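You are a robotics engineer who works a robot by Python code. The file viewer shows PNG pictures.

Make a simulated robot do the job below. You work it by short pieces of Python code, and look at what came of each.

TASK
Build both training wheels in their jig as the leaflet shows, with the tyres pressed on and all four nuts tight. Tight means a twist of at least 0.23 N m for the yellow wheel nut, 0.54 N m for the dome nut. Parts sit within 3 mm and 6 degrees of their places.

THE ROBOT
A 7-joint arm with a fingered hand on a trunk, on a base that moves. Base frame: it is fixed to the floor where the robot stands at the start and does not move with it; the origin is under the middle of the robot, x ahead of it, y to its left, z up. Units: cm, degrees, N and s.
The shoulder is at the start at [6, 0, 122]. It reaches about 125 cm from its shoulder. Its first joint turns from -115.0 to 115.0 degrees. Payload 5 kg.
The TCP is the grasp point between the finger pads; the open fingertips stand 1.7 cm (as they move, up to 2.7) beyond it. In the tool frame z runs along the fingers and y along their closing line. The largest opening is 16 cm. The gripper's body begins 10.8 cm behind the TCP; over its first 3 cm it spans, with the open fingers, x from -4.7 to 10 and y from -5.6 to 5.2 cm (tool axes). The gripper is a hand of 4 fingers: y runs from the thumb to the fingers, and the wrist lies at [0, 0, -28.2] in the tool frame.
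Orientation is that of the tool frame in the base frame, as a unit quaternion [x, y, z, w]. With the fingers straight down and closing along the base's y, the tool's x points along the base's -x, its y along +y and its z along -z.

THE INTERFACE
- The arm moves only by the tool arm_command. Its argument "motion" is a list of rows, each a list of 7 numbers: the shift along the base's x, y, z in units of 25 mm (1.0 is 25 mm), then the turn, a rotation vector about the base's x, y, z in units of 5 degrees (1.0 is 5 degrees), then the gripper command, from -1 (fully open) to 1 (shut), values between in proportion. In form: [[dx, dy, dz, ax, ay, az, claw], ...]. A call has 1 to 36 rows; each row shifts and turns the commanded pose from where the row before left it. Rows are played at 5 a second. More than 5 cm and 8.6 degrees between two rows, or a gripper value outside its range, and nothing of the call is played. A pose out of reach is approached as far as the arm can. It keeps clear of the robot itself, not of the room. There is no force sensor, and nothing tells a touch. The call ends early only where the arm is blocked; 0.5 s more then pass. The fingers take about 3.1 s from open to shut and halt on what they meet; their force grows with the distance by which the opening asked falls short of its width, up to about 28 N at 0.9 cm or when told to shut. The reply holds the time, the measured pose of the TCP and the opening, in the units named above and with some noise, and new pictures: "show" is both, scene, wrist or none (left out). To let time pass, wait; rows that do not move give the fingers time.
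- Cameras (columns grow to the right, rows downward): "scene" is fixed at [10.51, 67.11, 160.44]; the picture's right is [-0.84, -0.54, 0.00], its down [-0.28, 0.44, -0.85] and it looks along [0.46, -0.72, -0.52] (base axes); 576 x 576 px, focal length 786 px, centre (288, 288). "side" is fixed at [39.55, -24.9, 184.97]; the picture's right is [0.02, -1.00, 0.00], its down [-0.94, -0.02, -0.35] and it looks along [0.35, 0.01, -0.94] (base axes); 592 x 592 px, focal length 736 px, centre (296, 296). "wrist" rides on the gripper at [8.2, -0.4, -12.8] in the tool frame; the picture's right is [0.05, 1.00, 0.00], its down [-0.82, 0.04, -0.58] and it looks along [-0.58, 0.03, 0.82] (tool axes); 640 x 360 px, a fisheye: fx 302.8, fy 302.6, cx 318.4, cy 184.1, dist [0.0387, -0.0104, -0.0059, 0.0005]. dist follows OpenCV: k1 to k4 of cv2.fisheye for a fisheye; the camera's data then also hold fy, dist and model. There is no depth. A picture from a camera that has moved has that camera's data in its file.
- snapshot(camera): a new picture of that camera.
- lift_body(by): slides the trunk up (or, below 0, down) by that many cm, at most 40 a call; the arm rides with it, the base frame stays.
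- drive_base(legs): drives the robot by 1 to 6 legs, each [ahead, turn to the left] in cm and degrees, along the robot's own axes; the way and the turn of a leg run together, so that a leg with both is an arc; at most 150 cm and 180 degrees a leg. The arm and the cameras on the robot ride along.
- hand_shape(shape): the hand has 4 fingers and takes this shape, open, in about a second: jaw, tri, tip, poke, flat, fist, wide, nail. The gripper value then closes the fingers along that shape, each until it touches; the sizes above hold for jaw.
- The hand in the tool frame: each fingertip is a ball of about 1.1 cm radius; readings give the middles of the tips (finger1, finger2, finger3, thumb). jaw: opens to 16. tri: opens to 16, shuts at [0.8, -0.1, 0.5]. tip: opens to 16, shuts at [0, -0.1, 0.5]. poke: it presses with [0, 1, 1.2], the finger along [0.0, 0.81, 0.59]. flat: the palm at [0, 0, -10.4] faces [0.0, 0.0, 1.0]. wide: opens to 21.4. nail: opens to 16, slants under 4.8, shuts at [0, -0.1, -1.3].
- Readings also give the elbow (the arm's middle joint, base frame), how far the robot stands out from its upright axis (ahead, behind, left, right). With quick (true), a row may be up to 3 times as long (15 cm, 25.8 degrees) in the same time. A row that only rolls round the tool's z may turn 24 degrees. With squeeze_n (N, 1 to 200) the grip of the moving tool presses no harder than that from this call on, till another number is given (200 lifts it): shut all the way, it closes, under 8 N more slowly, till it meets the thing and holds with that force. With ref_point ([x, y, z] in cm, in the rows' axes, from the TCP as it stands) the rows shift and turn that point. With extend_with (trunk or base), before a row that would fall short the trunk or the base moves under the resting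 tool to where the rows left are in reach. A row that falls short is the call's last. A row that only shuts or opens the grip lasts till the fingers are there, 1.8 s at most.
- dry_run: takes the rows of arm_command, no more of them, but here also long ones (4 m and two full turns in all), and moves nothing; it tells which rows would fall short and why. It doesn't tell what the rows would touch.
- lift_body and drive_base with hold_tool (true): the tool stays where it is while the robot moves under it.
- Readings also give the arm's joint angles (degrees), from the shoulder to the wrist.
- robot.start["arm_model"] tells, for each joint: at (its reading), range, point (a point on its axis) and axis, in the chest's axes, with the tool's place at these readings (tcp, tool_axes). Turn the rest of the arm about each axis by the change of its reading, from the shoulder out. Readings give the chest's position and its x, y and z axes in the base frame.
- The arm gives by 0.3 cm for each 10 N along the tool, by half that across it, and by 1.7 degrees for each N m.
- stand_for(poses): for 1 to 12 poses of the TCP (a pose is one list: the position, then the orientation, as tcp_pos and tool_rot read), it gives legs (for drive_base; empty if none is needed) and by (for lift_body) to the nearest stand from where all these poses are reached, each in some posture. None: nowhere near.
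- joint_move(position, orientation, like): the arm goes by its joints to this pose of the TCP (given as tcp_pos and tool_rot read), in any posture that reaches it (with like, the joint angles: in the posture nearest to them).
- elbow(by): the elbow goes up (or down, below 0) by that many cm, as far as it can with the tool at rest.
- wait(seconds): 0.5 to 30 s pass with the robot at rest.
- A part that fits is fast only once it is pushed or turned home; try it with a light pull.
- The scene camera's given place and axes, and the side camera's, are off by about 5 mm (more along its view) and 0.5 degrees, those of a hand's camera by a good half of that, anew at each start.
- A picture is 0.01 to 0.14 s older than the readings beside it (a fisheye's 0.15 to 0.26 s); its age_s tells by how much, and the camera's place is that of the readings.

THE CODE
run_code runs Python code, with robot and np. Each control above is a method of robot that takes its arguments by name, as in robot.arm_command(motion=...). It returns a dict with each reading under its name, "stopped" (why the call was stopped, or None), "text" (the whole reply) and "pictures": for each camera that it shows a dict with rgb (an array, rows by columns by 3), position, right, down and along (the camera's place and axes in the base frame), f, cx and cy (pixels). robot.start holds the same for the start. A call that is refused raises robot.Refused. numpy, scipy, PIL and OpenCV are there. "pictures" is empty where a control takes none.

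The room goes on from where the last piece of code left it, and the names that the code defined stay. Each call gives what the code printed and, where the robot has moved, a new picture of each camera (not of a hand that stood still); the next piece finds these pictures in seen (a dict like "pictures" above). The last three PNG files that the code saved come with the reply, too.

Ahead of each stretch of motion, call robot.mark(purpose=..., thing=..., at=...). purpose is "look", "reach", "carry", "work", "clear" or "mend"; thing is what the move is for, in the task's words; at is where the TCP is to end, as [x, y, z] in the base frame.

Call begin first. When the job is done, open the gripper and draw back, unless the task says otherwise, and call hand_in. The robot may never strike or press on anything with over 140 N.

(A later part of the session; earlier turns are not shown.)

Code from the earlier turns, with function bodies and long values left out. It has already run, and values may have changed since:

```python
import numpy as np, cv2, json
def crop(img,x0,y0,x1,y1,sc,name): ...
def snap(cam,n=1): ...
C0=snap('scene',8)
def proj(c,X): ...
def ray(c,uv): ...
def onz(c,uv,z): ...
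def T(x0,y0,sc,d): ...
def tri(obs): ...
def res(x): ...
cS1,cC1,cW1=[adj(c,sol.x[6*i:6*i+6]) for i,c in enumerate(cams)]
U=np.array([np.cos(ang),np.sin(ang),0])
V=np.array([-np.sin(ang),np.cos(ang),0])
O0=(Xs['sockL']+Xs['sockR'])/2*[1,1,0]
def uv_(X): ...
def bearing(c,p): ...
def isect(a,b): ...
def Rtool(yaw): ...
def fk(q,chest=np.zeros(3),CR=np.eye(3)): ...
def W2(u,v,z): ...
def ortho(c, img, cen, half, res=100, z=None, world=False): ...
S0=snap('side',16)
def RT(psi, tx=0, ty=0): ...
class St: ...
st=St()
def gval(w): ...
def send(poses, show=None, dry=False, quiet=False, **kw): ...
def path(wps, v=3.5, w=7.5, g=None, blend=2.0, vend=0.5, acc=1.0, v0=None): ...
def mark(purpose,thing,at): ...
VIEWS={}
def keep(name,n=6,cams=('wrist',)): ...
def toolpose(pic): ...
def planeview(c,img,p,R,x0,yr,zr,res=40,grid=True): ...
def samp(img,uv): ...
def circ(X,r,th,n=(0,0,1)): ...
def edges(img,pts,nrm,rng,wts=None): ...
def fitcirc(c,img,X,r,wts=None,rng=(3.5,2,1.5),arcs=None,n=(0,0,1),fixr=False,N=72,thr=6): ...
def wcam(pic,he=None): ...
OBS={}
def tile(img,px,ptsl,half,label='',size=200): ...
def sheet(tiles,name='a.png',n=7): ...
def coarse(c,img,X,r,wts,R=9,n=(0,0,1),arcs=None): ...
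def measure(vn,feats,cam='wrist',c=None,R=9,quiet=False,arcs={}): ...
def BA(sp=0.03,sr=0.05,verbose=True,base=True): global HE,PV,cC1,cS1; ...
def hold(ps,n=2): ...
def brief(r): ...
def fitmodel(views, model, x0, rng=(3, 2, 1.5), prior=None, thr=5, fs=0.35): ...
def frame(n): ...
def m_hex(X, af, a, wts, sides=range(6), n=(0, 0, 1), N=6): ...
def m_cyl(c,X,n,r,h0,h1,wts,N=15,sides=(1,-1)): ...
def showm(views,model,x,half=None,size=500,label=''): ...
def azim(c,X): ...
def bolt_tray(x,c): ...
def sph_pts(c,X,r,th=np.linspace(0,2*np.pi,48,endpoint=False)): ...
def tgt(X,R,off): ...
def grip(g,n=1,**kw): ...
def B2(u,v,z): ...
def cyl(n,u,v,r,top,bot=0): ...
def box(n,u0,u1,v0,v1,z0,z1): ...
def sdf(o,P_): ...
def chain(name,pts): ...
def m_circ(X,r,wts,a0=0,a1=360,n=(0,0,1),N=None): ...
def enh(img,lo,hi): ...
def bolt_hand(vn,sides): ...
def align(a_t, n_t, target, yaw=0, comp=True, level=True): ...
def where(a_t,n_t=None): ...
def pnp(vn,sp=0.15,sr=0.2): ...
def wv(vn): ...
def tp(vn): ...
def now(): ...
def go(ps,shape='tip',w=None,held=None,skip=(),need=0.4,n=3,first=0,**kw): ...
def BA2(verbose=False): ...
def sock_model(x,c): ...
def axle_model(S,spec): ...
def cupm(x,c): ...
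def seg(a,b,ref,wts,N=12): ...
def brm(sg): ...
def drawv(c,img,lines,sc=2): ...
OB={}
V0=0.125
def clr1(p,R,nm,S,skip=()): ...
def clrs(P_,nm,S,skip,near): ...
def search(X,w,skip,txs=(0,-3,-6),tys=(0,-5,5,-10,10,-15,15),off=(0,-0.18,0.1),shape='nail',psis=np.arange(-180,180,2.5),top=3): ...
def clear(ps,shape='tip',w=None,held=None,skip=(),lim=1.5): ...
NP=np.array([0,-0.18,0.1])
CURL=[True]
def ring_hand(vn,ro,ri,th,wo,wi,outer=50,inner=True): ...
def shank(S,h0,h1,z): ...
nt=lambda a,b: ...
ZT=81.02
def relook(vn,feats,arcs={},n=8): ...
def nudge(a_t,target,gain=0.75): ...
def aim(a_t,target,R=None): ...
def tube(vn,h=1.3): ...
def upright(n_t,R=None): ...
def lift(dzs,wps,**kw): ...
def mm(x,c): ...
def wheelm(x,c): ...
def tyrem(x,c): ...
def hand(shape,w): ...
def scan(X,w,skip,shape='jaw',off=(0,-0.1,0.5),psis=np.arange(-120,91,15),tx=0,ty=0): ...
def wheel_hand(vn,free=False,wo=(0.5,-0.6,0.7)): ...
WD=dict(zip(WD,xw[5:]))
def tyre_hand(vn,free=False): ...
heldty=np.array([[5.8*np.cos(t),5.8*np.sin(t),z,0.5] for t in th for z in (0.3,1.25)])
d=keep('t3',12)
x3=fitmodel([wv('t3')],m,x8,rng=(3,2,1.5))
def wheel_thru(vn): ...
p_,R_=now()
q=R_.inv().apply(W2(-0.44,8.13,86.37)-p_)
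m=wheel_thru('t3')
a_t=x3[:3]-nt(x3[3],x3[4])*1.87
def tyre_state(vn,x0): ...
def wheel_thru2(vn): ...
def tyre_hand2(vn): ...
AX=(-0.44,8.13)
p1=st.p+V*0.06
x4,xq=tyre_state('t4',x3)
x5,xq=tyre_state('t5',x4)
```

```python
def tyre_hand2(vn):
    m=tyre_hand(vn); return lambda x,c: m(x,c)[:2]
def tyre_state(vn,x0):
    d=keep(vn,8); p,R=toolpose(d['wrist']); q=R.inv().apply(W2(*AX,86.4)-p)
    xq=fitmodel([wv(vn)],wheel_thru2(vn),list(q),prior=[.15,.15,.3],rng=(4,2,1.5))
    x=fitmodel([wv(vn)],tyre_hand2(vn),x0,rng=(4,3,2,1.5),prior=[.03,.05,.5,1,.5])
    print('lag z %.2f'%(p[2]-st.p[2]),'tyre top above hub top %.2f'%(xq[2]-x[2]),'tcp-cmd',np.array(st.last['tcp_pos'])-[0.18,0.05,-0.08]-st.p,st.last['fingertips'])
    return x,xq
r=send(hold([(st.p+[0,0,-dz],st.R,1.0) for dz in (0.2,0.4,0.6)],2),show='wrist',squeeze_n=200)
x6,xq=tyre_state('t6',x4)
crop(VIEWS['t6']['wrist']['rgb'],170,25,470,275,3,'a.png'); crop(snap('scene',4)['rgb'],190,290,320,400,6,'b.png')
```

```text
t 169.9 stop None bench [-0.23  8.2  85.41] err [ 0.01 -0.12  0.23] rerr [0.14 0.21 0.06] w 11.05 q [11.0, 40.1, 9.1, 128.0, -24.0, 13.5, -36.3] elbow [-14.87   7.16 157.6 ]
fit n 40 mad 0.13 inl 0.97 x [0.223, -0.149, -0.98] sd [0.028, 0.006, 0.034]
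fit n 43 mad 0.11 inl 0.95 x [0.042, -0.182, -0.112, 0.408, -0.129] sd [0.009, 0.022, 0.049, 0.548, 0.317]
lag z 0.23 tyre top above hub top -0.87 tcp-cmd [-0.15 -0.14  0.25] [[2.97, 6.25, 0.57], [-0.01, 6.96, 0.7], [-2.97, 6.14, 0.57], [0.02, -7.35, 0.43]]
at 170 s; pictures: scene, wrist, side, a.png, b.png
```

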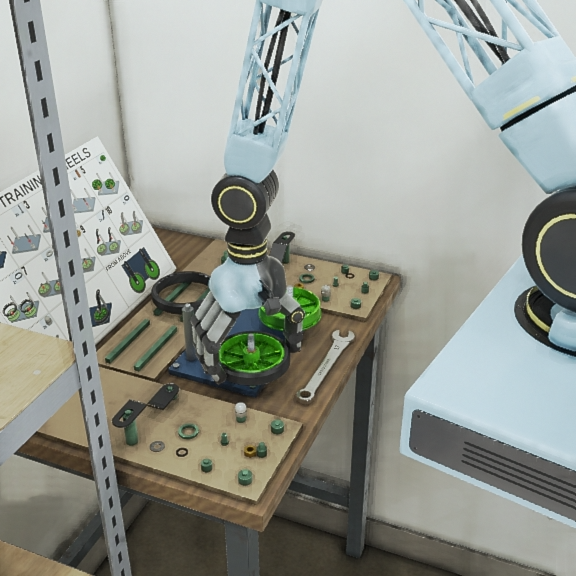

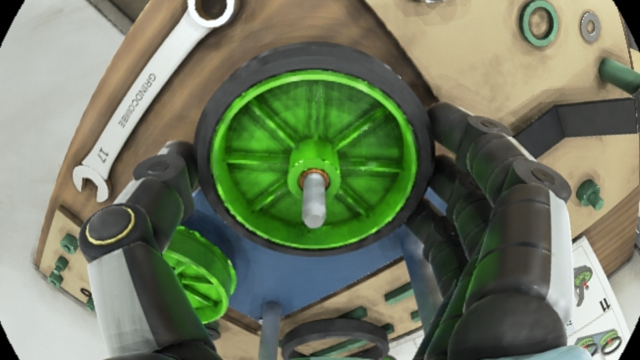

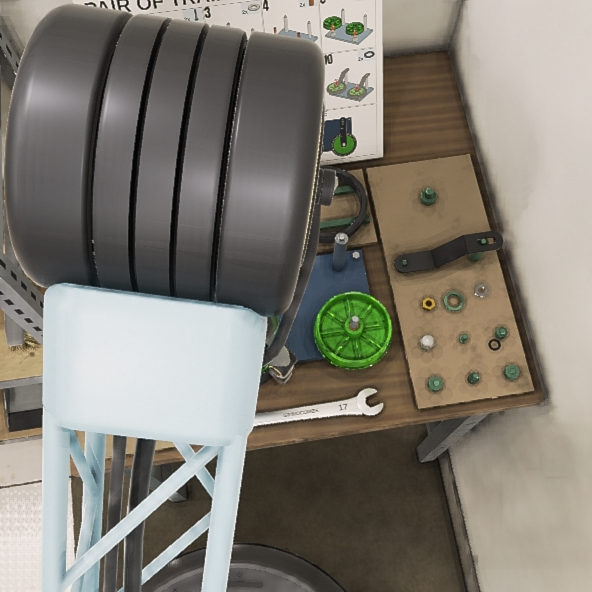

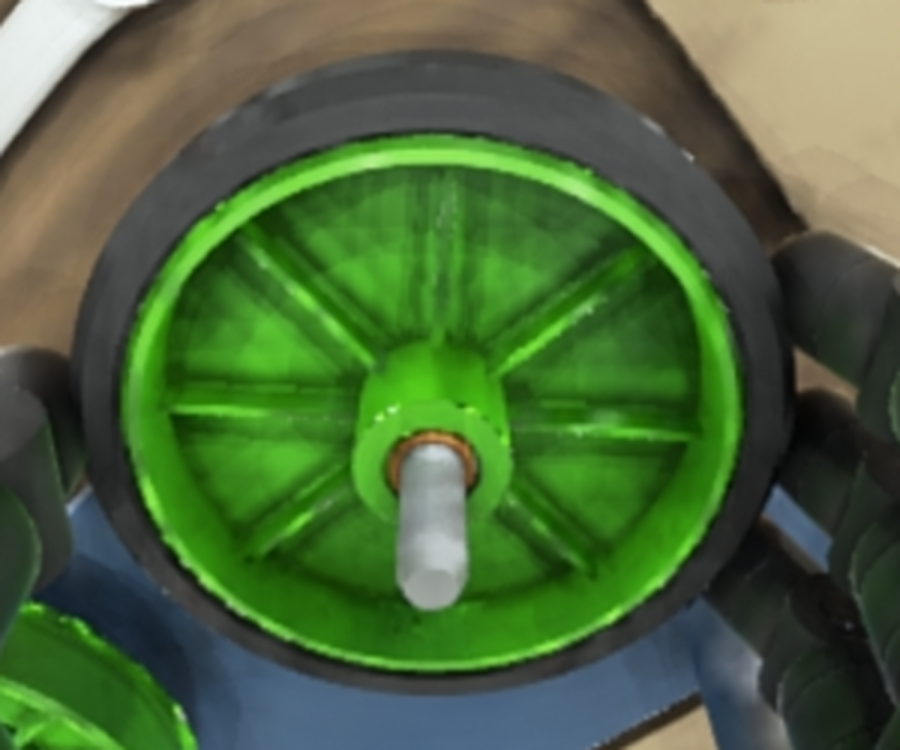

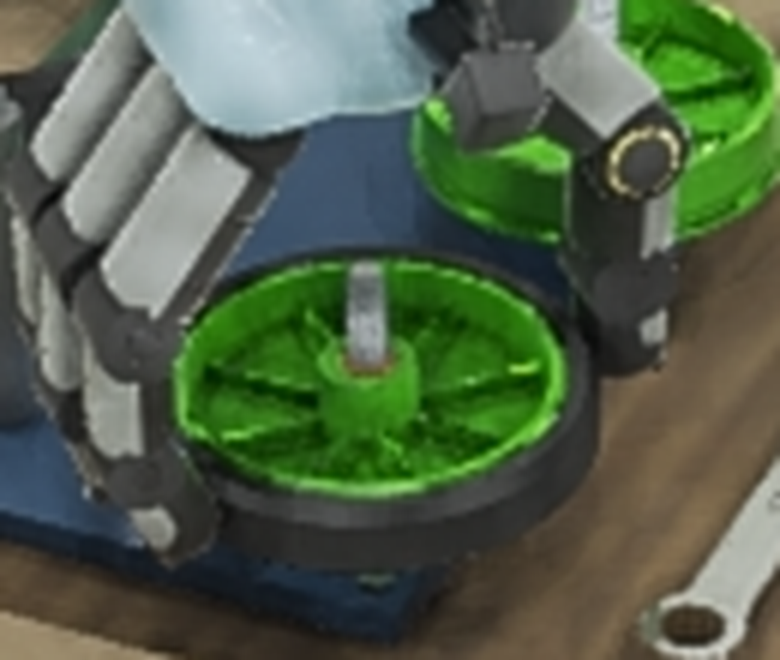

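```python
r=send(hold([(st.p+[0,0,-dz],st.R,1.0) for dz in (0.2,0.4,0.6)],2),show='wrist')
x7,xq=tyre_state('t7',x4)
crop(VIEWS['t7']['wrist']['rgb'],170,25,470,275,3,'a.png'); crop(snap('scene',4)['rgb'],190,290,320,400,6,'b.png')
```

```text
t 171.0 stop None bench [-0.16  8.17 85.45] err [ 0.08 -0.14  0.88] rerr [0.11 0.2  0.08] w 10.93 q [10.8, 40.3, 8.9, 127.9, -24.0, 13.4, -36.2] elbow [-14.46   7.5  157.53]
fit n 40 mad 0.11 inl 1.00 x [0.227, -0.178, -1.083] sd [0.026, 0.006, 0.032]
fit n 42 mad 0.15 inl 0.95 x [0.051, -0.185, -0.142, 0.949, 0.241] sd [0.01, 0.025, 0.054, 0.617, 0.326]
lag z 0.88 tyre top above hub top -0.94 tcp-cmd [-0.01 -0.09  0.71] [[2.95, 6.09, 0.57], [-0.02, 6.93, 0.59], [-2.97, 6.14, 0.57], [0.03, -7.38, 0.32]]
at 171 s; pictures: scene, wrist, side, a.png, b.png
```

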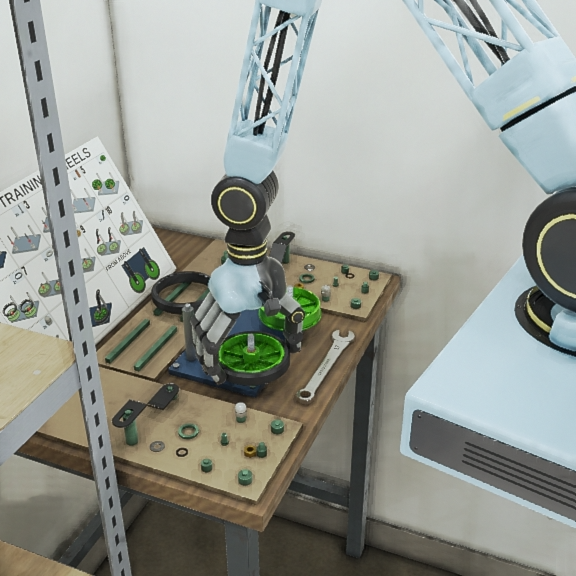

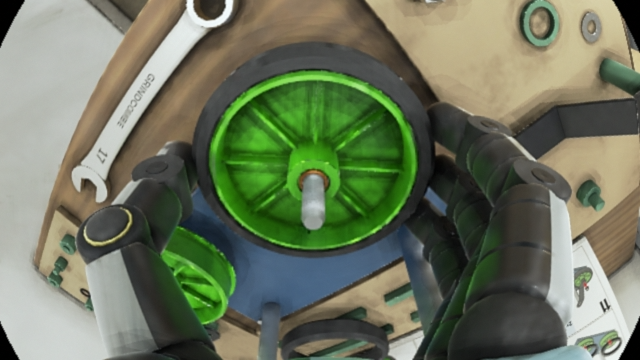

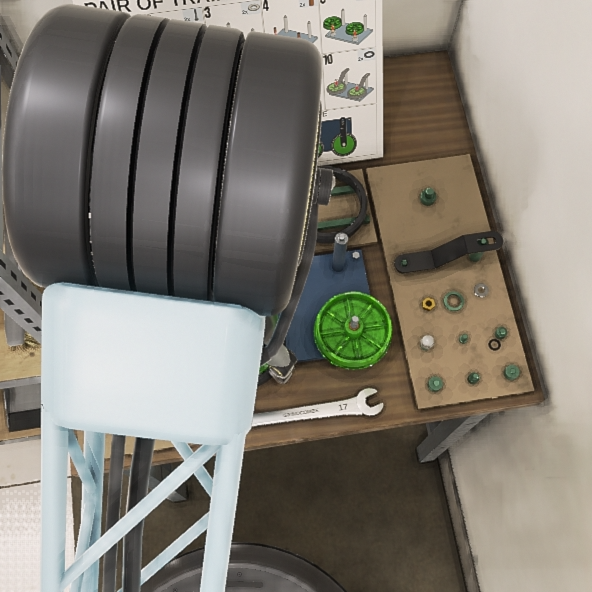

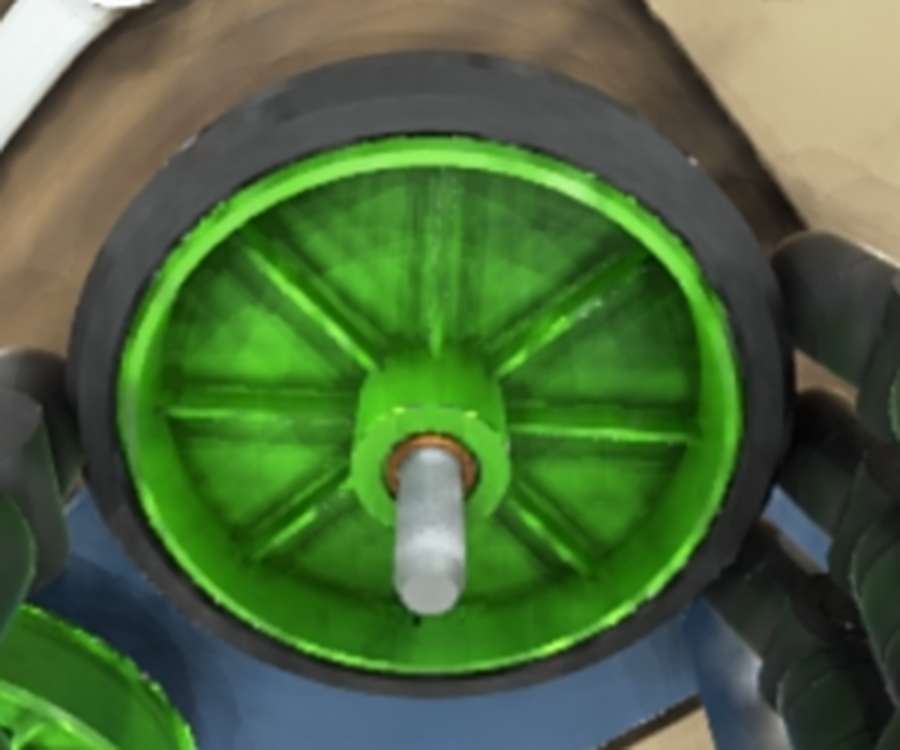

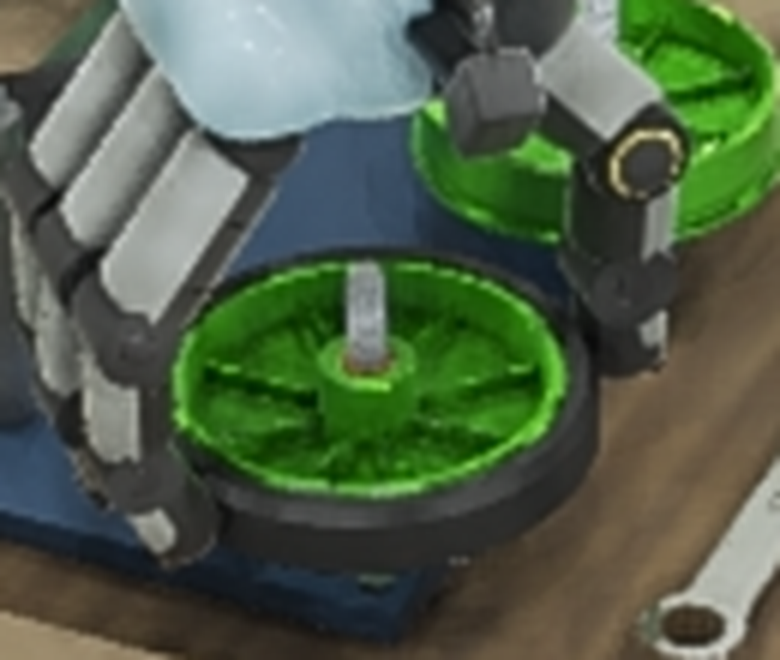

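```python
pseat=st.p+[0,0,0.85]
mark('work','tyre (left)',pseat)
r=send(hold([(st.p+[0,0,dz],st.R,1.0) for dz in (0.4,0.8,1.1,1.4)],2),show='wrist')
x8,xq=tyre_state('t8',x4)
crop(VIEWS['t8']['wrist']['rgb'],170,25,470,275,3,'a.png'); crop(snap('scene',12)['rgb'],200,275,330,400,7,'b.png')
```

```text
t 172.4 stop None bench [-0.24  8.17 85.99] err [ 0.   -0.15  0.02] rerr [0.14 0.27 0.2 ] w 10.92 q [11.4, 39.4, 9.5, 128.2, -23.8, 14.0, -36.5] elbow [-15.17   7.19 158.15]
fit n 36 mad 0.21 inl 0.89 x [-0.291, -0.152, 0.017] sd [0.037, 0.008, 0.047]
fit n 41 mad 0.09 inl 0.93 x [0.042, -0.175, -0.16, 0.084, 0.442] sd [0.009, 0.024, 0.057, 0.618, 0.319]
lag z 0.02 tyre top above hub top 0.18 tcp-cmd [-0.21 -0.04 -0.03] [[2.95, 6.09, 0.57], [0.0, 6.9, 0.68], [-2.97, 6.14, 0.57], [0.03, -7.38, 0.32]]
at 172 s; pictures: scene, wrist, side, a.png, b.png
```

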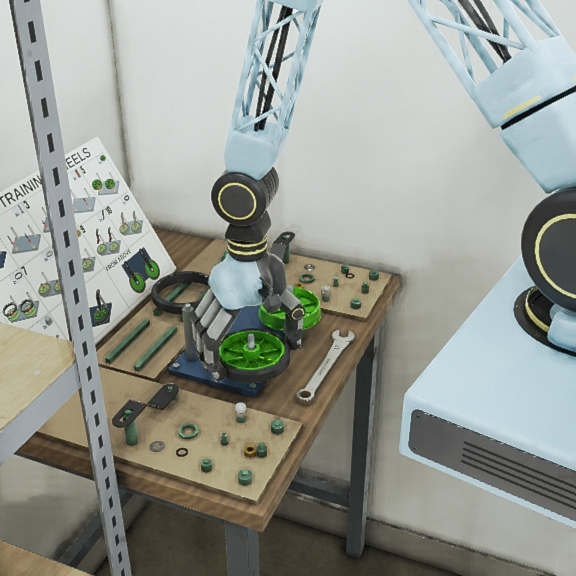

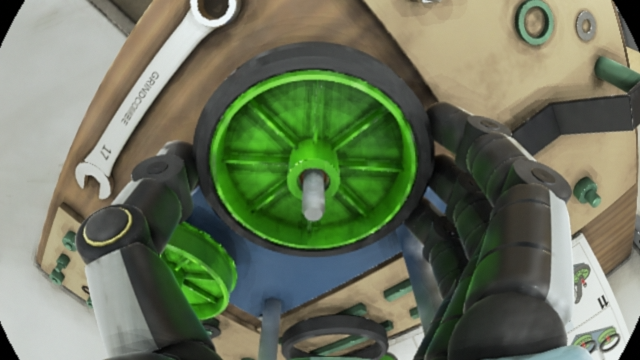

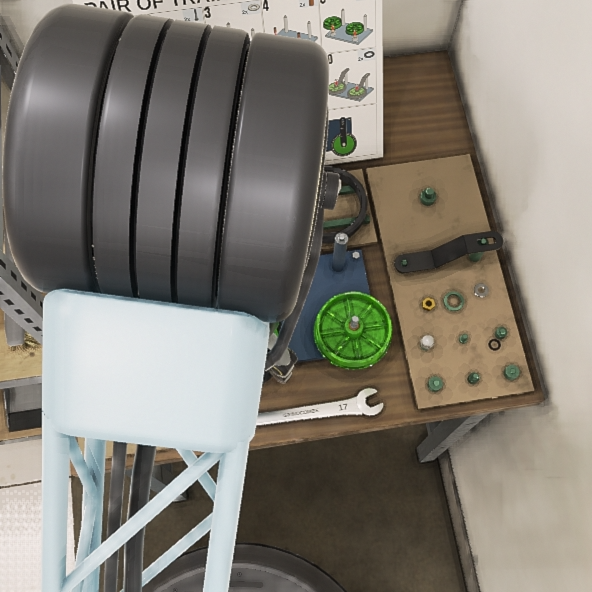

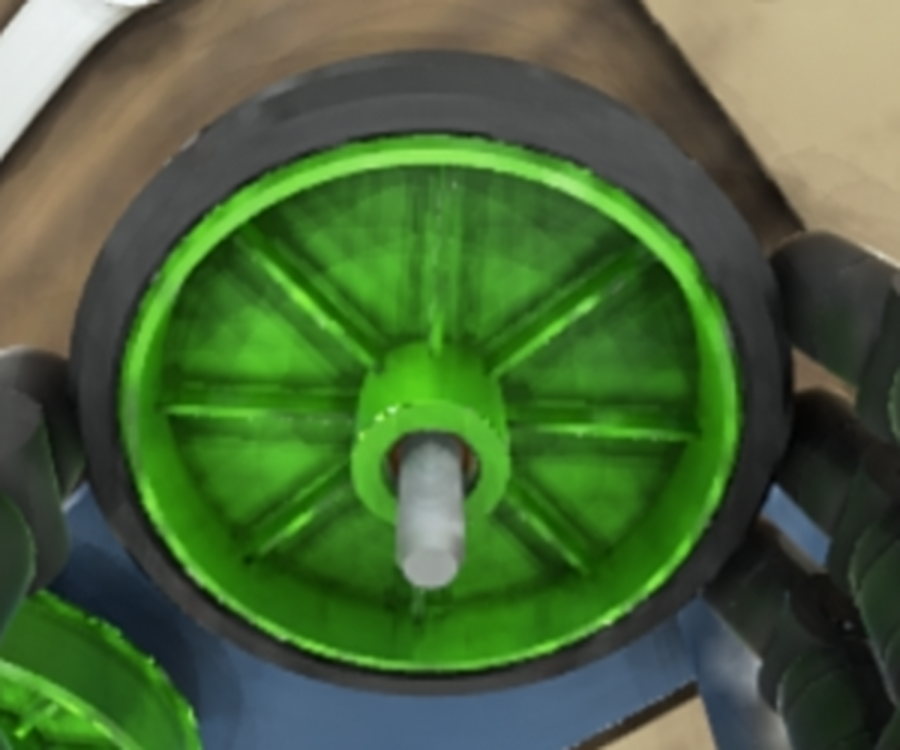

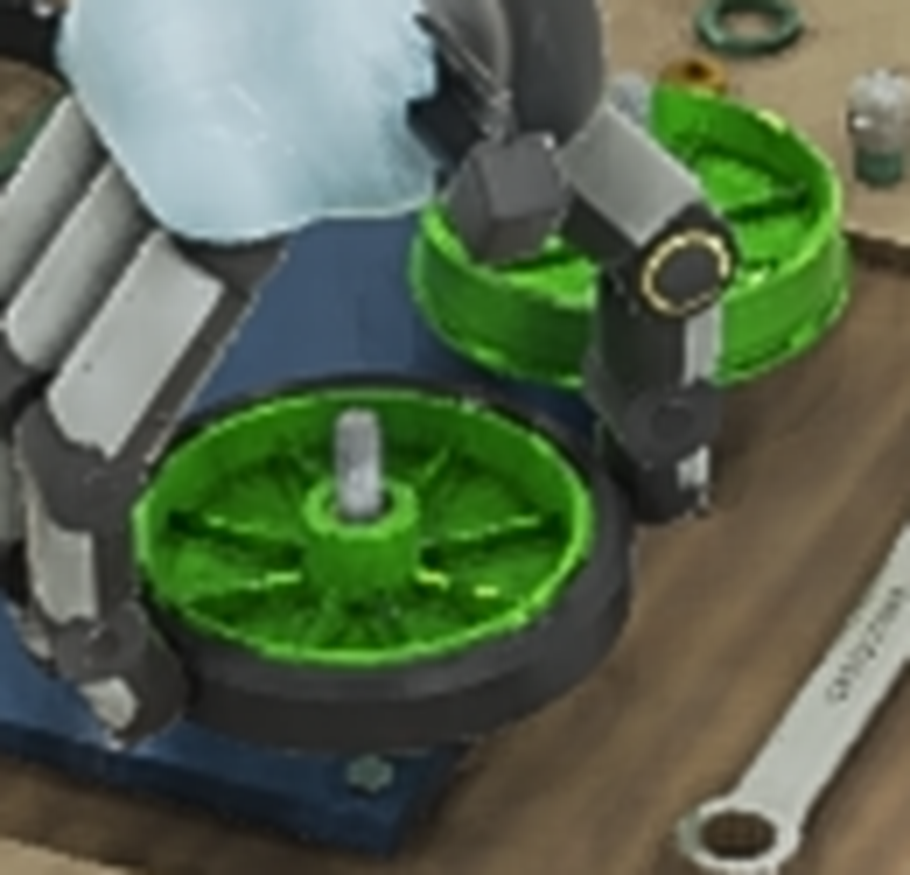

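```python
r=send([(st.p+[0,0,-dz],st.R,1.0) for dz in (0.35,0.65,0.75)],quiet=True)
mark('clear','tyre (left)',st.p+[0,0,7])
r=grip(gval(14.0),1); d=keep('t9',4); ts=[tile(d['wrist']['rgb'],(315,185),[],45,'',400)]
cyl('asmL',-0.44,8.13,6.25,86.0)
R=RT(-20); TR=W2(20.59,-7.68,83.5); p=aim(np.array([0.03,-0.12,0.5]),TR,R)
mark('reach','tyre (right)',p)
ps=path([(st.p+[0,0,7],st.R),(W2(6,4,96),RT(-38)),(W2(18.5,-6.5,95.5),R),(p+[0,0,6],R),(p,R)],v=4.0,acc=0.9,vend=0.25,blend=2)
r=go(ps,'jaw',skip=('tyreR','asmL'),need=0.4)
d=keep('u1',8); m=tyre_hand('u1'); xt=fitmodel([wv('u1')],m,[0.03,-0.12,-0.1,0,0],rng=(6,4,2,1.5)); sheet(ts+showm([wv('u1')],m,xt,size=400),'a.png')
```

```text
t 175.0 stop None bench [-0.11  8.3  85.13] err [ 0.11  0.   -0.1 ] rerr [0.15 0.3  0.13] w 14.04 q [10.8, 40.4, 8.9, 128.0, -24.1, 13.2, -36.3] elbow [-14.73   7.39 157.43]
15 rows [((0.97, 'f13', 4), 'pinL'), ((1.06, 'f13', 4), 'postL')]
t 178.7 stop None bench [20.73 -7.72 83.94] err [ 0.1  -0.08 -0.04] rerr [-0.07 -0.03  0.  ] w 13.97 q [24.8, 57.3, 20.4, 89.0, -28.0, 38.8, -71.5] elbow [-11.03  -4.81 145.58]
fit n 80 mad 0.15 inl 0.93 x [0.01, 0.008, -0.094, -0.19, -0.068] sd [0.007, 0.015, 0.019, 0.152, 0.217]
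at 179 s; pictures: scene, wrist, side, a.png
```

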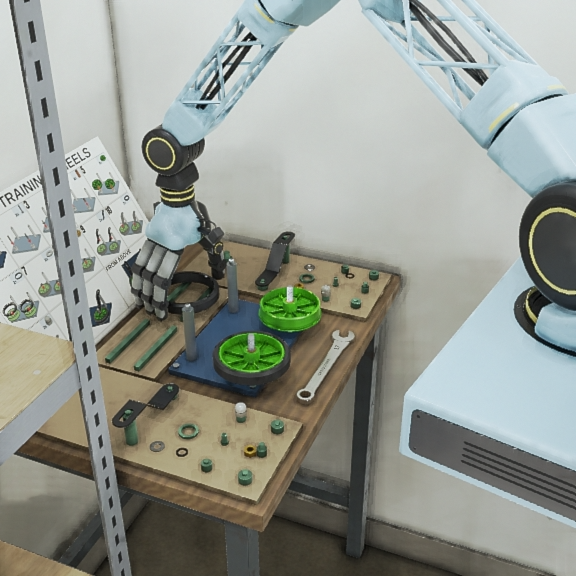

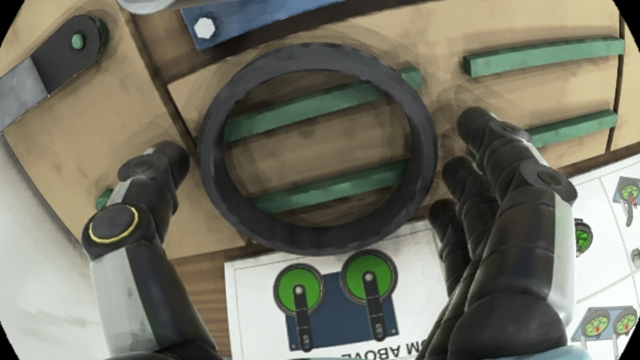

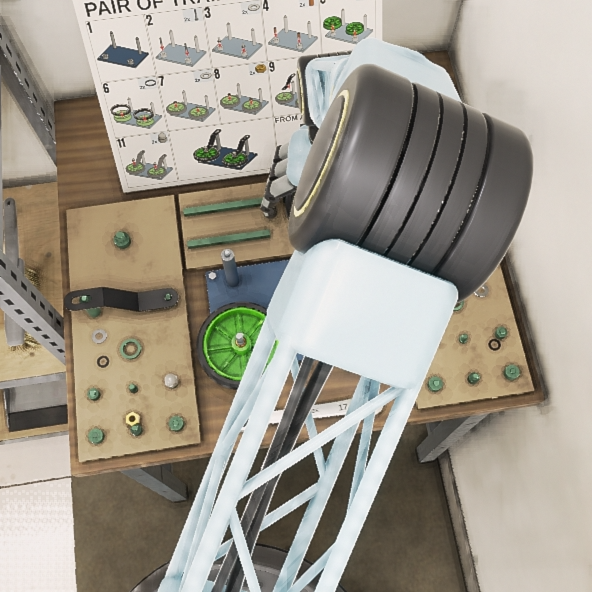

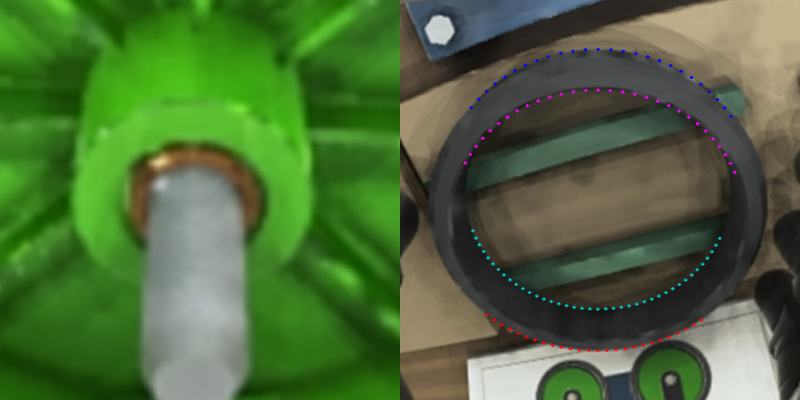

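```python
r=send([(st.p+st.R.apply([0.0,0.12,0.03]),st.R,gval(13.6))],quiet=True)
r=grip(1.0,2,squeeze_n=20); print(r['fingertips']); assert 10.5<r['width']<13
d=keep('u2',8); x8=fitmodel([wv('u2')],tyre_hand('u2'),[0.03,-0.2,-0.15,0,0],rng=(6,4,2,1.5))
del OB['tyreR']
n_t=nt(0.2,0.1); a_t=np.array([x8[0],-0.16,x8[2]])-n_t*1.87
R=upright(n_t,RT(-47)); RimR=W2(-0.45,-7.87,85.97); p=aim(a_t,RimR+[0,0,0.6],R)+V*0.1
mark('carry','tyre (right)',p-[0,0,2.9])
ps=lift((0.3,0.9,1.7),[(st.p+[0,0,7],st.R),(W2(19,-7.7,95.5),st.R),(p*[1,1,0]+[0,0,95.3]+U*2,R),(p+[0,0,4.5],R),(p,R)],v=3,acc=0.6,vend=0.25,blend=1.2)
r=go(ps,'jaw',w=12.3,held=heldty,need=0.3,first=2)
d=keep('u3',12); AX=(-0.45,-7.87)
m=tyre_hand('u3'); x3=fitmodel([wv('u3')],m,x8,rng=(3,2,1.5))
p_,R_=now(); q=R_.inv().apply(W2(*AX,86.37)-p_); print('map',q)
m2=wheel_thru('u3'); xq=fitmodel([wv('u3')],m2,list(q)+[0],prior=[.2,.2,.07,.1])
a_t=x3[:3]-nt(x3[3],x3[4])*1.87; print('tyre bottom in tool',a_t); where(a_t,nt(x3[3],x3[4])); where(xq[:3],[0,0,-1])
```

```text
t 180.9 stop None bench [20.68 -7.48 83.88] err [-0.    0.03 -0.07] rerr [-0.02 -0.04 -0.01] w 11.51 q [24.7, 57.3, 20.4, 89.1, -28.0, 38.8, -71.4] elbow [-10.66  -4.77 145.74]
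[[2.97, 6.14, 0.63], [-0.1, 7.13, 0.62], [-2.95, 6.26, 0.7], [0.01, -7.86, 0.4]]
fit n 86 mad 0.15 inl 0.92 x [0.047, -0.315, -0.139, -0.277, -0.359] sd [0.007, 0.017, 0.019, 0.175, 0.212]
19 rows [((0.52, 'held', 18), 'asmR'), ((1.25, 'held', 12), 'pinR'), ((1.45, 'held', 0), 'jig')]
t 185.7 stop None bench [-0.32 -7.89 88.34] err [ 0.03 -0.15  0.05] rerr [ 0.05 -0.15  0.01] w 11.2 q [30.8, 39.9, 13.6, 120.3, -22.7, 22.2, -52.7] elbow [-20.77  -2.97 157.41]
fit n 93 mad 0.12 inl 0.99 x [0.049, -0.066, -0.132, 0.067, 0.443] sd [0.006, 0.011, 0.018, 0.145, 0.143]
map [ 0.1  -0.09  1.97]
fit n 80 mad 0.18 inl 0.96 x [0.103, -0.109, 1.89, 0.032] sd [0.033, 0.007, 0.053, 0.018]
tyre bottom in tool [ 0.05 -0.08  1.74]
part at [-0.4 -7.9 86.6] lean u,v deg [0.18 0.11]
part at [-0.46 -7.88 86.45] lean u,v deg [-0.09 -0.24]
at 186 s; pictures: scene, wrist, side
```

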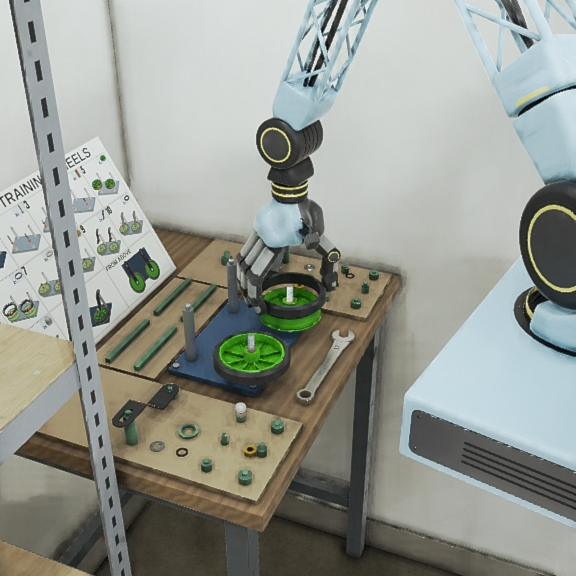

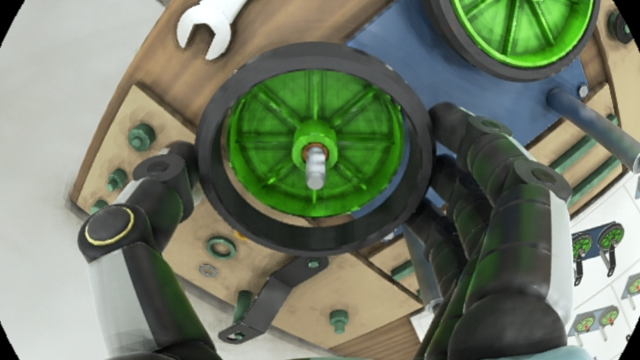

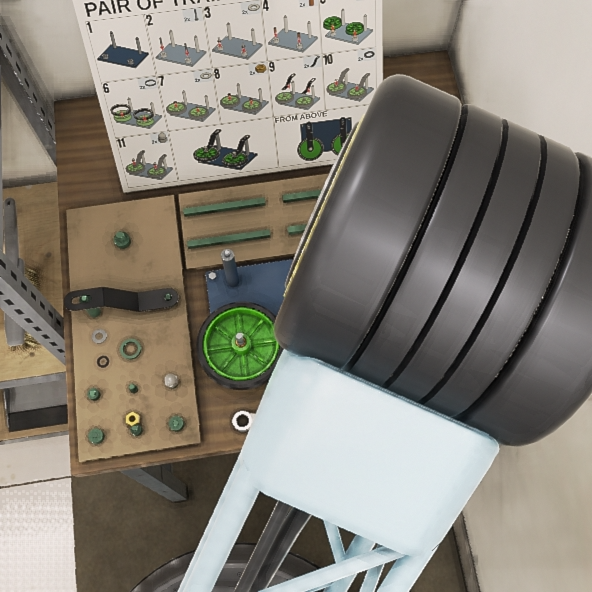

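```python
p1=st.p+st.R.apply([0.05,0,0])
r=send(hold([(p1+[0,0,-dz],st.R,1.0) for dz in (0.2,0.45,0.7,1.0,1.3,1.6)],1),show='wrist',squeeze_n=200)
x4,xq=tyre_state('u4',x3)
assert now()[0][2]-st.p[2]<0.25 and abs(x4[2]-x3[2])<0.15
mark('work','tyre (right)',st.p-[0,0,1.3])
r=send(hold([(st.p+[0,0,-dz],st.R,1.0) for dz in (0.35,0.7,1.05,1.35,1.65,1.9,2.15)],2),show='wrist')
x7,xq=tyre_state('u5',x4); ts=[tile(VIEWS['u5']['wrist']['rgb'],(315,150),[],125,'',600)]
r=send(hold([(st.p+[0,0,dz],st.R,1.0) for dz in (0.4,0.8,1.1,1.35)],2),show='wrist'); d=keep('u6',6)
ts.append(tile(d['wrist']['rgb'],(315,150),[],125,'',600)); sheet(ts,'a.png')
```

```text
t 187.2 stop None bench [-0.45 -7.81 86.69] err [-0.08 -0.13  0.01] rerr [ 0.09 -0.16 -0.09] w 10.69 q [30.0, 41.6, 12.6, 120.1, -23.3, 20.6, -52.2] elbow [-19.5   -3.29 156.5 ]
fit n 40 mad 0.26 inl 0.93 x [0.187, -0.095, 0.184] sd [0.037, 0.011, 0.053]
fit n 44 mad 0.20 inl 0.86 x [0.049, -0.077, -0.099, -0.036, 0.156] sd [0.01, 0.023, 0.059, 0.71, 0.311]
lag z 0.01 tyre top above hub top 0.28 tcp-cmd [-0.01 -0.11 -0.07] [[2.95, 6.1, 0.6], [-0.03, 6.75, 0.55], [-2.93, 6.08, 0.67], [0.02, -7.09, 0.4]]
t 189.1 stop None bench [-0.37 -7.79 85.36] err [ 0.   -0.1   0.83] rerr [-0.04 -0.41 -0.14] w 10.57 q [29.1, 43.0, 11.5, 119.9, -23.8, 19.1, -51.6] elbow [-18.73  -3.48 155.81]
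fit n 40 mad 0.16 inl 0.93 x [0.218, -0.076, -1.133] sd [0.029, 0.008, 0.034]
fit n 45 mad 0.18 inl 0.96 x [0.042, -0.081, -0.237, -0.519, 0.129] sd [0.009, 0.022, 0.053, 0.607, 0.267]
lag z 0.83 tyre top above hub top -0.90 tcp-cmd [-0.08 -0.12  0.85] [[2.97, 6.01, 0.57], [-0.03, 6.75, 0.55], [-2.93, 6.08, 0.67], [0.02, -7.09, 0.4]]
t 190.4 stop None bench [-0.44 -7.89 85.8 ] err [-0.05 -0.21 -0.08] rerr [ 0.07 -0.19 -0.08] w 10.58 q [29.6, 42.4, 12.1, 120.0, -23.5, 19.8, -51.9] elbow [-19.19  -3.38 155.85]
at 190 s; pictures: scene, wrist, side, a.png
```

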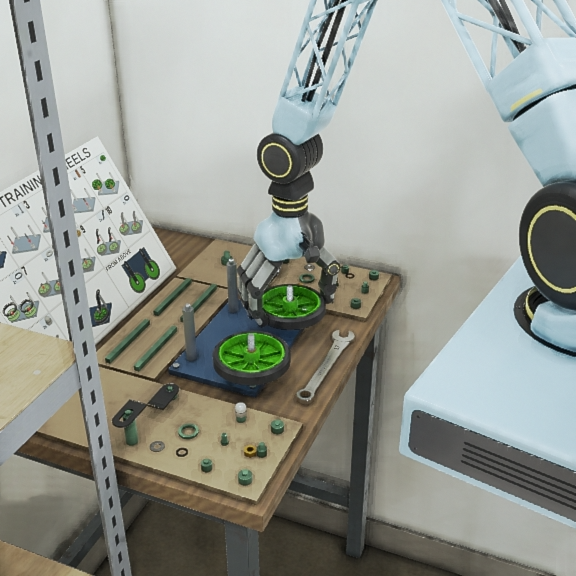

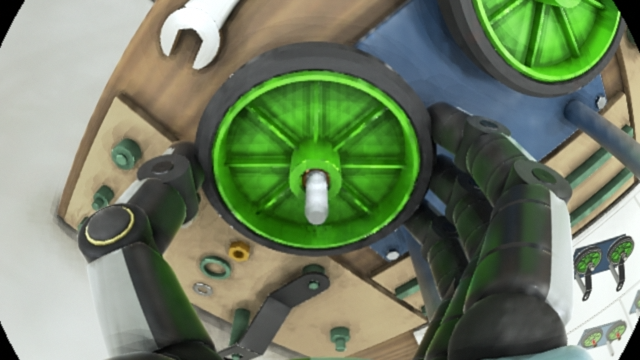

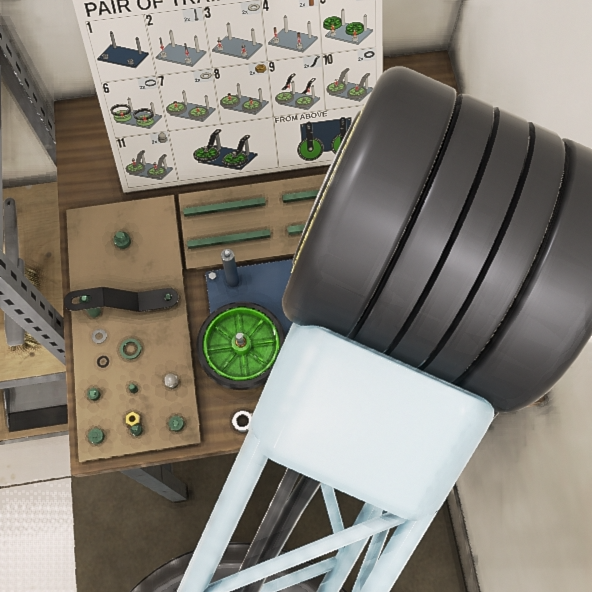

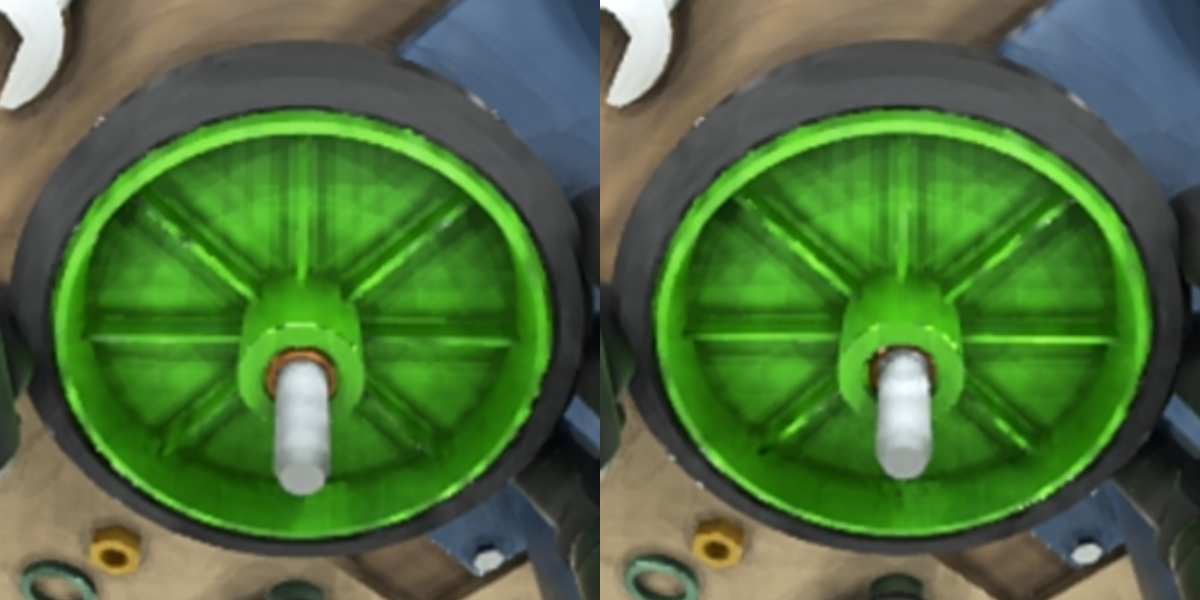

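```python
r=send([(st.p+[0,0,-dz],st.R,1.0) for dz in (0.3,0.55,0.65)],quiet=True)
mark('clear','tyre (right)',st.p+[0,0,7])
r=grip(gval(14.0),1); d=keep('u7',4)
cyl('asmR',-0.45,-7.87,6.25,86.0,83.3); cyl('asmL',-0.44,8.13,6.25,86.0,83.3)
for s_,sg in (('L',1),('R',-1)): cyl('speg'+s_,-3.46,V0+sg*24.1,0.6,82.4); cyl('hub'+s_,-0.45,V0+sg*8,1.32,86.4)
def mapsearch(us,vs,rad,w,skip,psis=np.arange(-180,180,5),tx=-1.0,ty=0):
    nm,S=hand('nail',w); Rs=[RT(psi,tx,ty) for psi in psis]; base=np.array([R.apply(S[:,:3]-NP) for R in Rs])
    print('      '+' '.join('%9.1f'%v for v in vs))
    for u in us:
        row=[]
        for v in vs:
            X=W2(u,v,ZT); near=[n for n in OB if sdf(OB[n],uv_(X)[None])[0]<16]
            if min(sdf(OB[n],np.array([[u,v,ZT+0.15]]))[0] for n in near if n not in skip and not n.startswith(('tray','table')))<rad+0.1: row.append('    --   '); continue
            b,who=clrs(uv_(X+base),nm,S,skip,near); i=np.argmax(b); row.append('%4.1f@%4d'%(b[i],psis[i]))
        print('%5.1f'%u,' '.join(row))
CURL[0]=False
mapsearch(np.arange(5,-3.1,-1),np.arange(-22,-29.1,-1),1.1,2.2,('Rw1',))
print(); mapsearch(np.arange(-3,-9.1,-1),np.arange(-21,-29.1,-1),0.9,1.9,('Rblk','Rw1','Rnut')+tuple(n for n in OB if n.startswith('br') and not n.startswith('brPost')))
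CURL[0]=True
```

```text
t 193.0 stop None bench [-0.49 -7.84 85.25] err [-0.11 -0.16  0.02] rerr [ 0.14 -0.1  -0.06] w 14.02 q [29.3, 43.1, 11.7, 119.9, -23.7, 19.3, -51.7] elbow [-18.78  -3.4  155.38]
          -22.0     -23.0     -24.0     -25.0     -26.0     -27.0     -28.0     -29.0
  5.0 -0.3@ -30     --        --        --     0.3@ -15 -0.5@ -25 -0.7@ -80 -1.3@-100
  4.0     --        --        --        --        --    -0.0@ -30 -0.7@  35 -1.4@ -40
  3.0     --        --        --        --        --    -0.1@ -35 -0.7@ -35 -1.4@ -40
  2.0     --        --        --        --        --    -0.3@ -40 -0.6@ -40 -1.4@ -40
  1.0     --        --        --        --        --    -0.3@  30 -0.4@ -40 -1.4@ -40
  0.0 -0.2@  90     --        --        --    -0.5@  45 -0.4@  25 -0.7@ -45 -1.4@ -40
 -1.0 -0.1@  90 -0.3@  50  0.1@  45 -0.3@  35 -0.6@  30 -0.6@  25 -0.7@  35 -1.4@ -40
 -2.0  0.1@  90     --        --        --    -0.8@ -55 -0.6@  45 -0.7@  35     --   
 -3.0  0.4@  90     --        --        --    -0.3@  50 -0.1@  40     --        --   

          -21.0     -22.0     -23.0     -24.0     -25.0     -26.0     -27.0     -28.0     -29.0
 -3.0  1.1@ 100  0.7@ -95     --        --        --     0.6@ -75  0.7@-100     --        --   
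 -4.0  0.8@  90  0.6@  85     --        --        --     0.2@ -75  0.3@-100     --        --   
 -5.0  0.4@  90  0.2@  90 -0.1@ 125     --     0.2@  50 -0.0@ -80  0.4@ -95 -0.3@ -40     --   
 -6.0  0.3@  90  0.1@  90  0.0@  20  0.0@  40 -0.4@  45  0.1@ -85  0.3@ -95 -0.6@ -40 -1.3@ -85
 -7.0  0.3@  90  0.1@  90 -0.2@  45  0.0@  15  0.3@  15  0.2@  10  0.3@ -95 -0.7@ -95 -1.3@ -40
 -8.0  0.4@ -90  0.2@ -95     --        --     0.2@ -55  0.3@ -85  0.4@ -95 -0.5@ -95     --   
 -9.0  0.7@  85  0.5@ -95     --        --        --     0.5@ -85  0.4@ -80     --        --
at 193 s; pictures: scene, wrist, side
```

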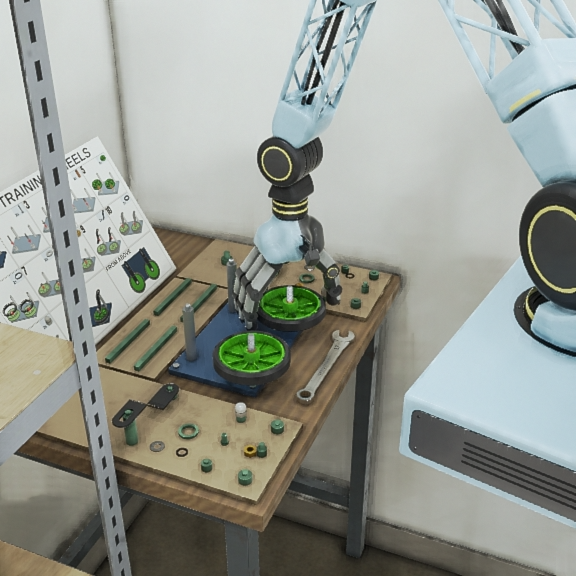

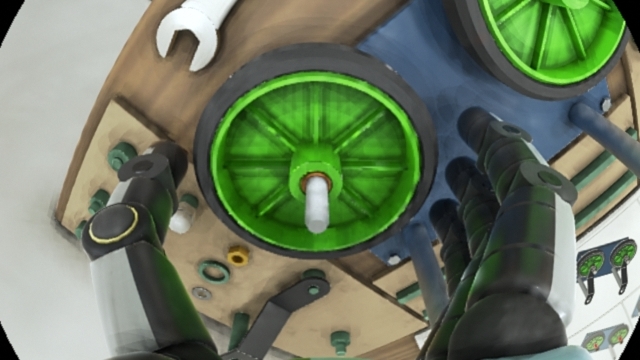

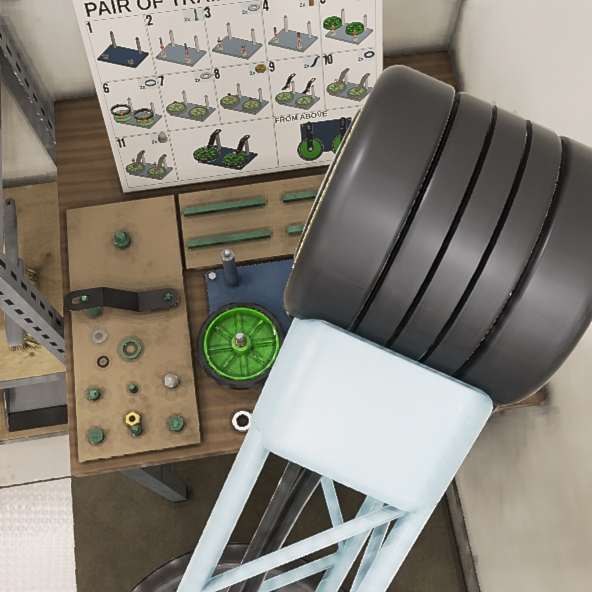

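```python
def vplane(c,img,v0,ur,zr,res=8):
    us=np.arange(ur[0],ur[1],1/res); zs=np.arange(zr[1],zr[0],-1/res); zz,uu=np.meshgrid(zs,us,indexing='ij')
    X=O0+uu[...,None]*U+v0*V+zz[...,None]*np.array([0,0,1.]); m=proj(c,X)-0.5
    return cv2.remap(img,m[...,0].astype(np.float32),m[...,1].astype(np.float32),cv2.INTER_CUBIC)
crop(C0['rgb'],330,490,520,576,5,'a.png'); crop(VIEWS['h2']['wrist']['rgb'],20,40,280,120,5,'b.png'); crop(S0['rgb'],420,440,520,592,4,'c.png')
```

```text
at 193 s; pictures: a.png, b.png, c.png
```

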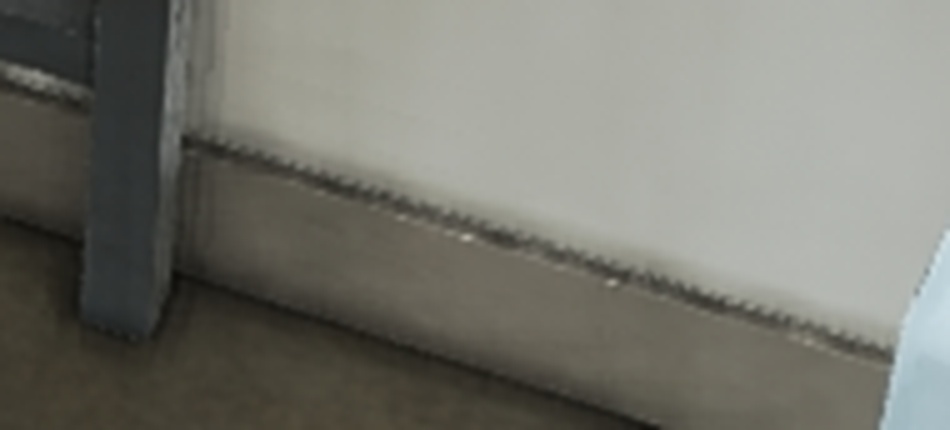

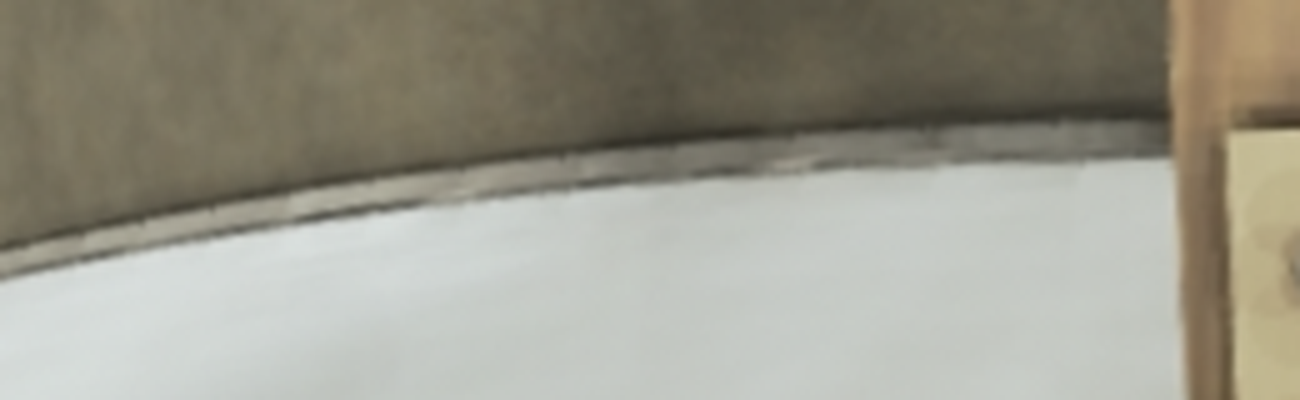

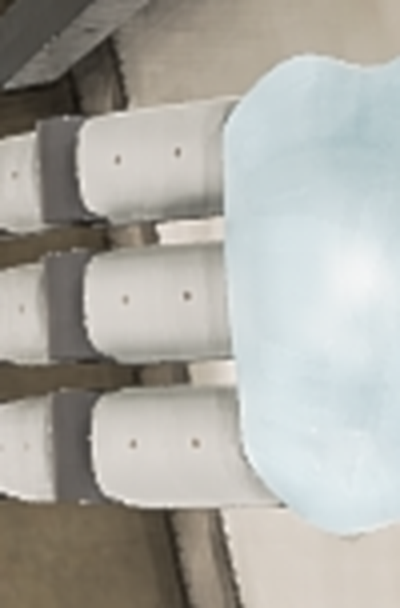

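```python
def vz(c,px):
    d=ray(c,np.array(px,float)); return np.array([uv_(c['pos'])[1],c['pos'][2]]),np.array([d@V,d[2]]),d
c2=wv('h2')[0]
top=[(cC1,(330+470/5,490+222/5)),(c2,(20+1000/5,40+160/5)),(cS1,(420+228/4,440+560/4))]
bot=[(cC1,(330+420/5,490+350/5)),(c2,(20+1000/5,40+119/5)),(cS1,(420+178/4,440+560/4))]
for nm_,L_ in (('top',top),('bottom',bot)):
    for i,j in ((0,1),(0,2)):
        a=vz(*L_[i]); b=vz(*L_[j]); t=np.linalg.solve(np.array([a[1],-b[1]]).T,b[0]-a[0]); print(nm_,a[0]+a[1]*t[0])
for px in [(20+100/5,40+250/5),(20+500/5,40+195/5),(20+1150/5,40+157/5)]: print(uv_(onz(c2,np.array(px),8.0)))
```

```text
top [-33.83   9.84]
top [-34.23   9.39]
bottom [-32.67   1.21]
bottom [-33.37   0.38]
[-136.45  -33.51    8.  ]
[-85.   -34.18   8.  ]
[-29.64 -34.31   8.  ]
at 193 s; pictures: none, as the robot has not moved
```

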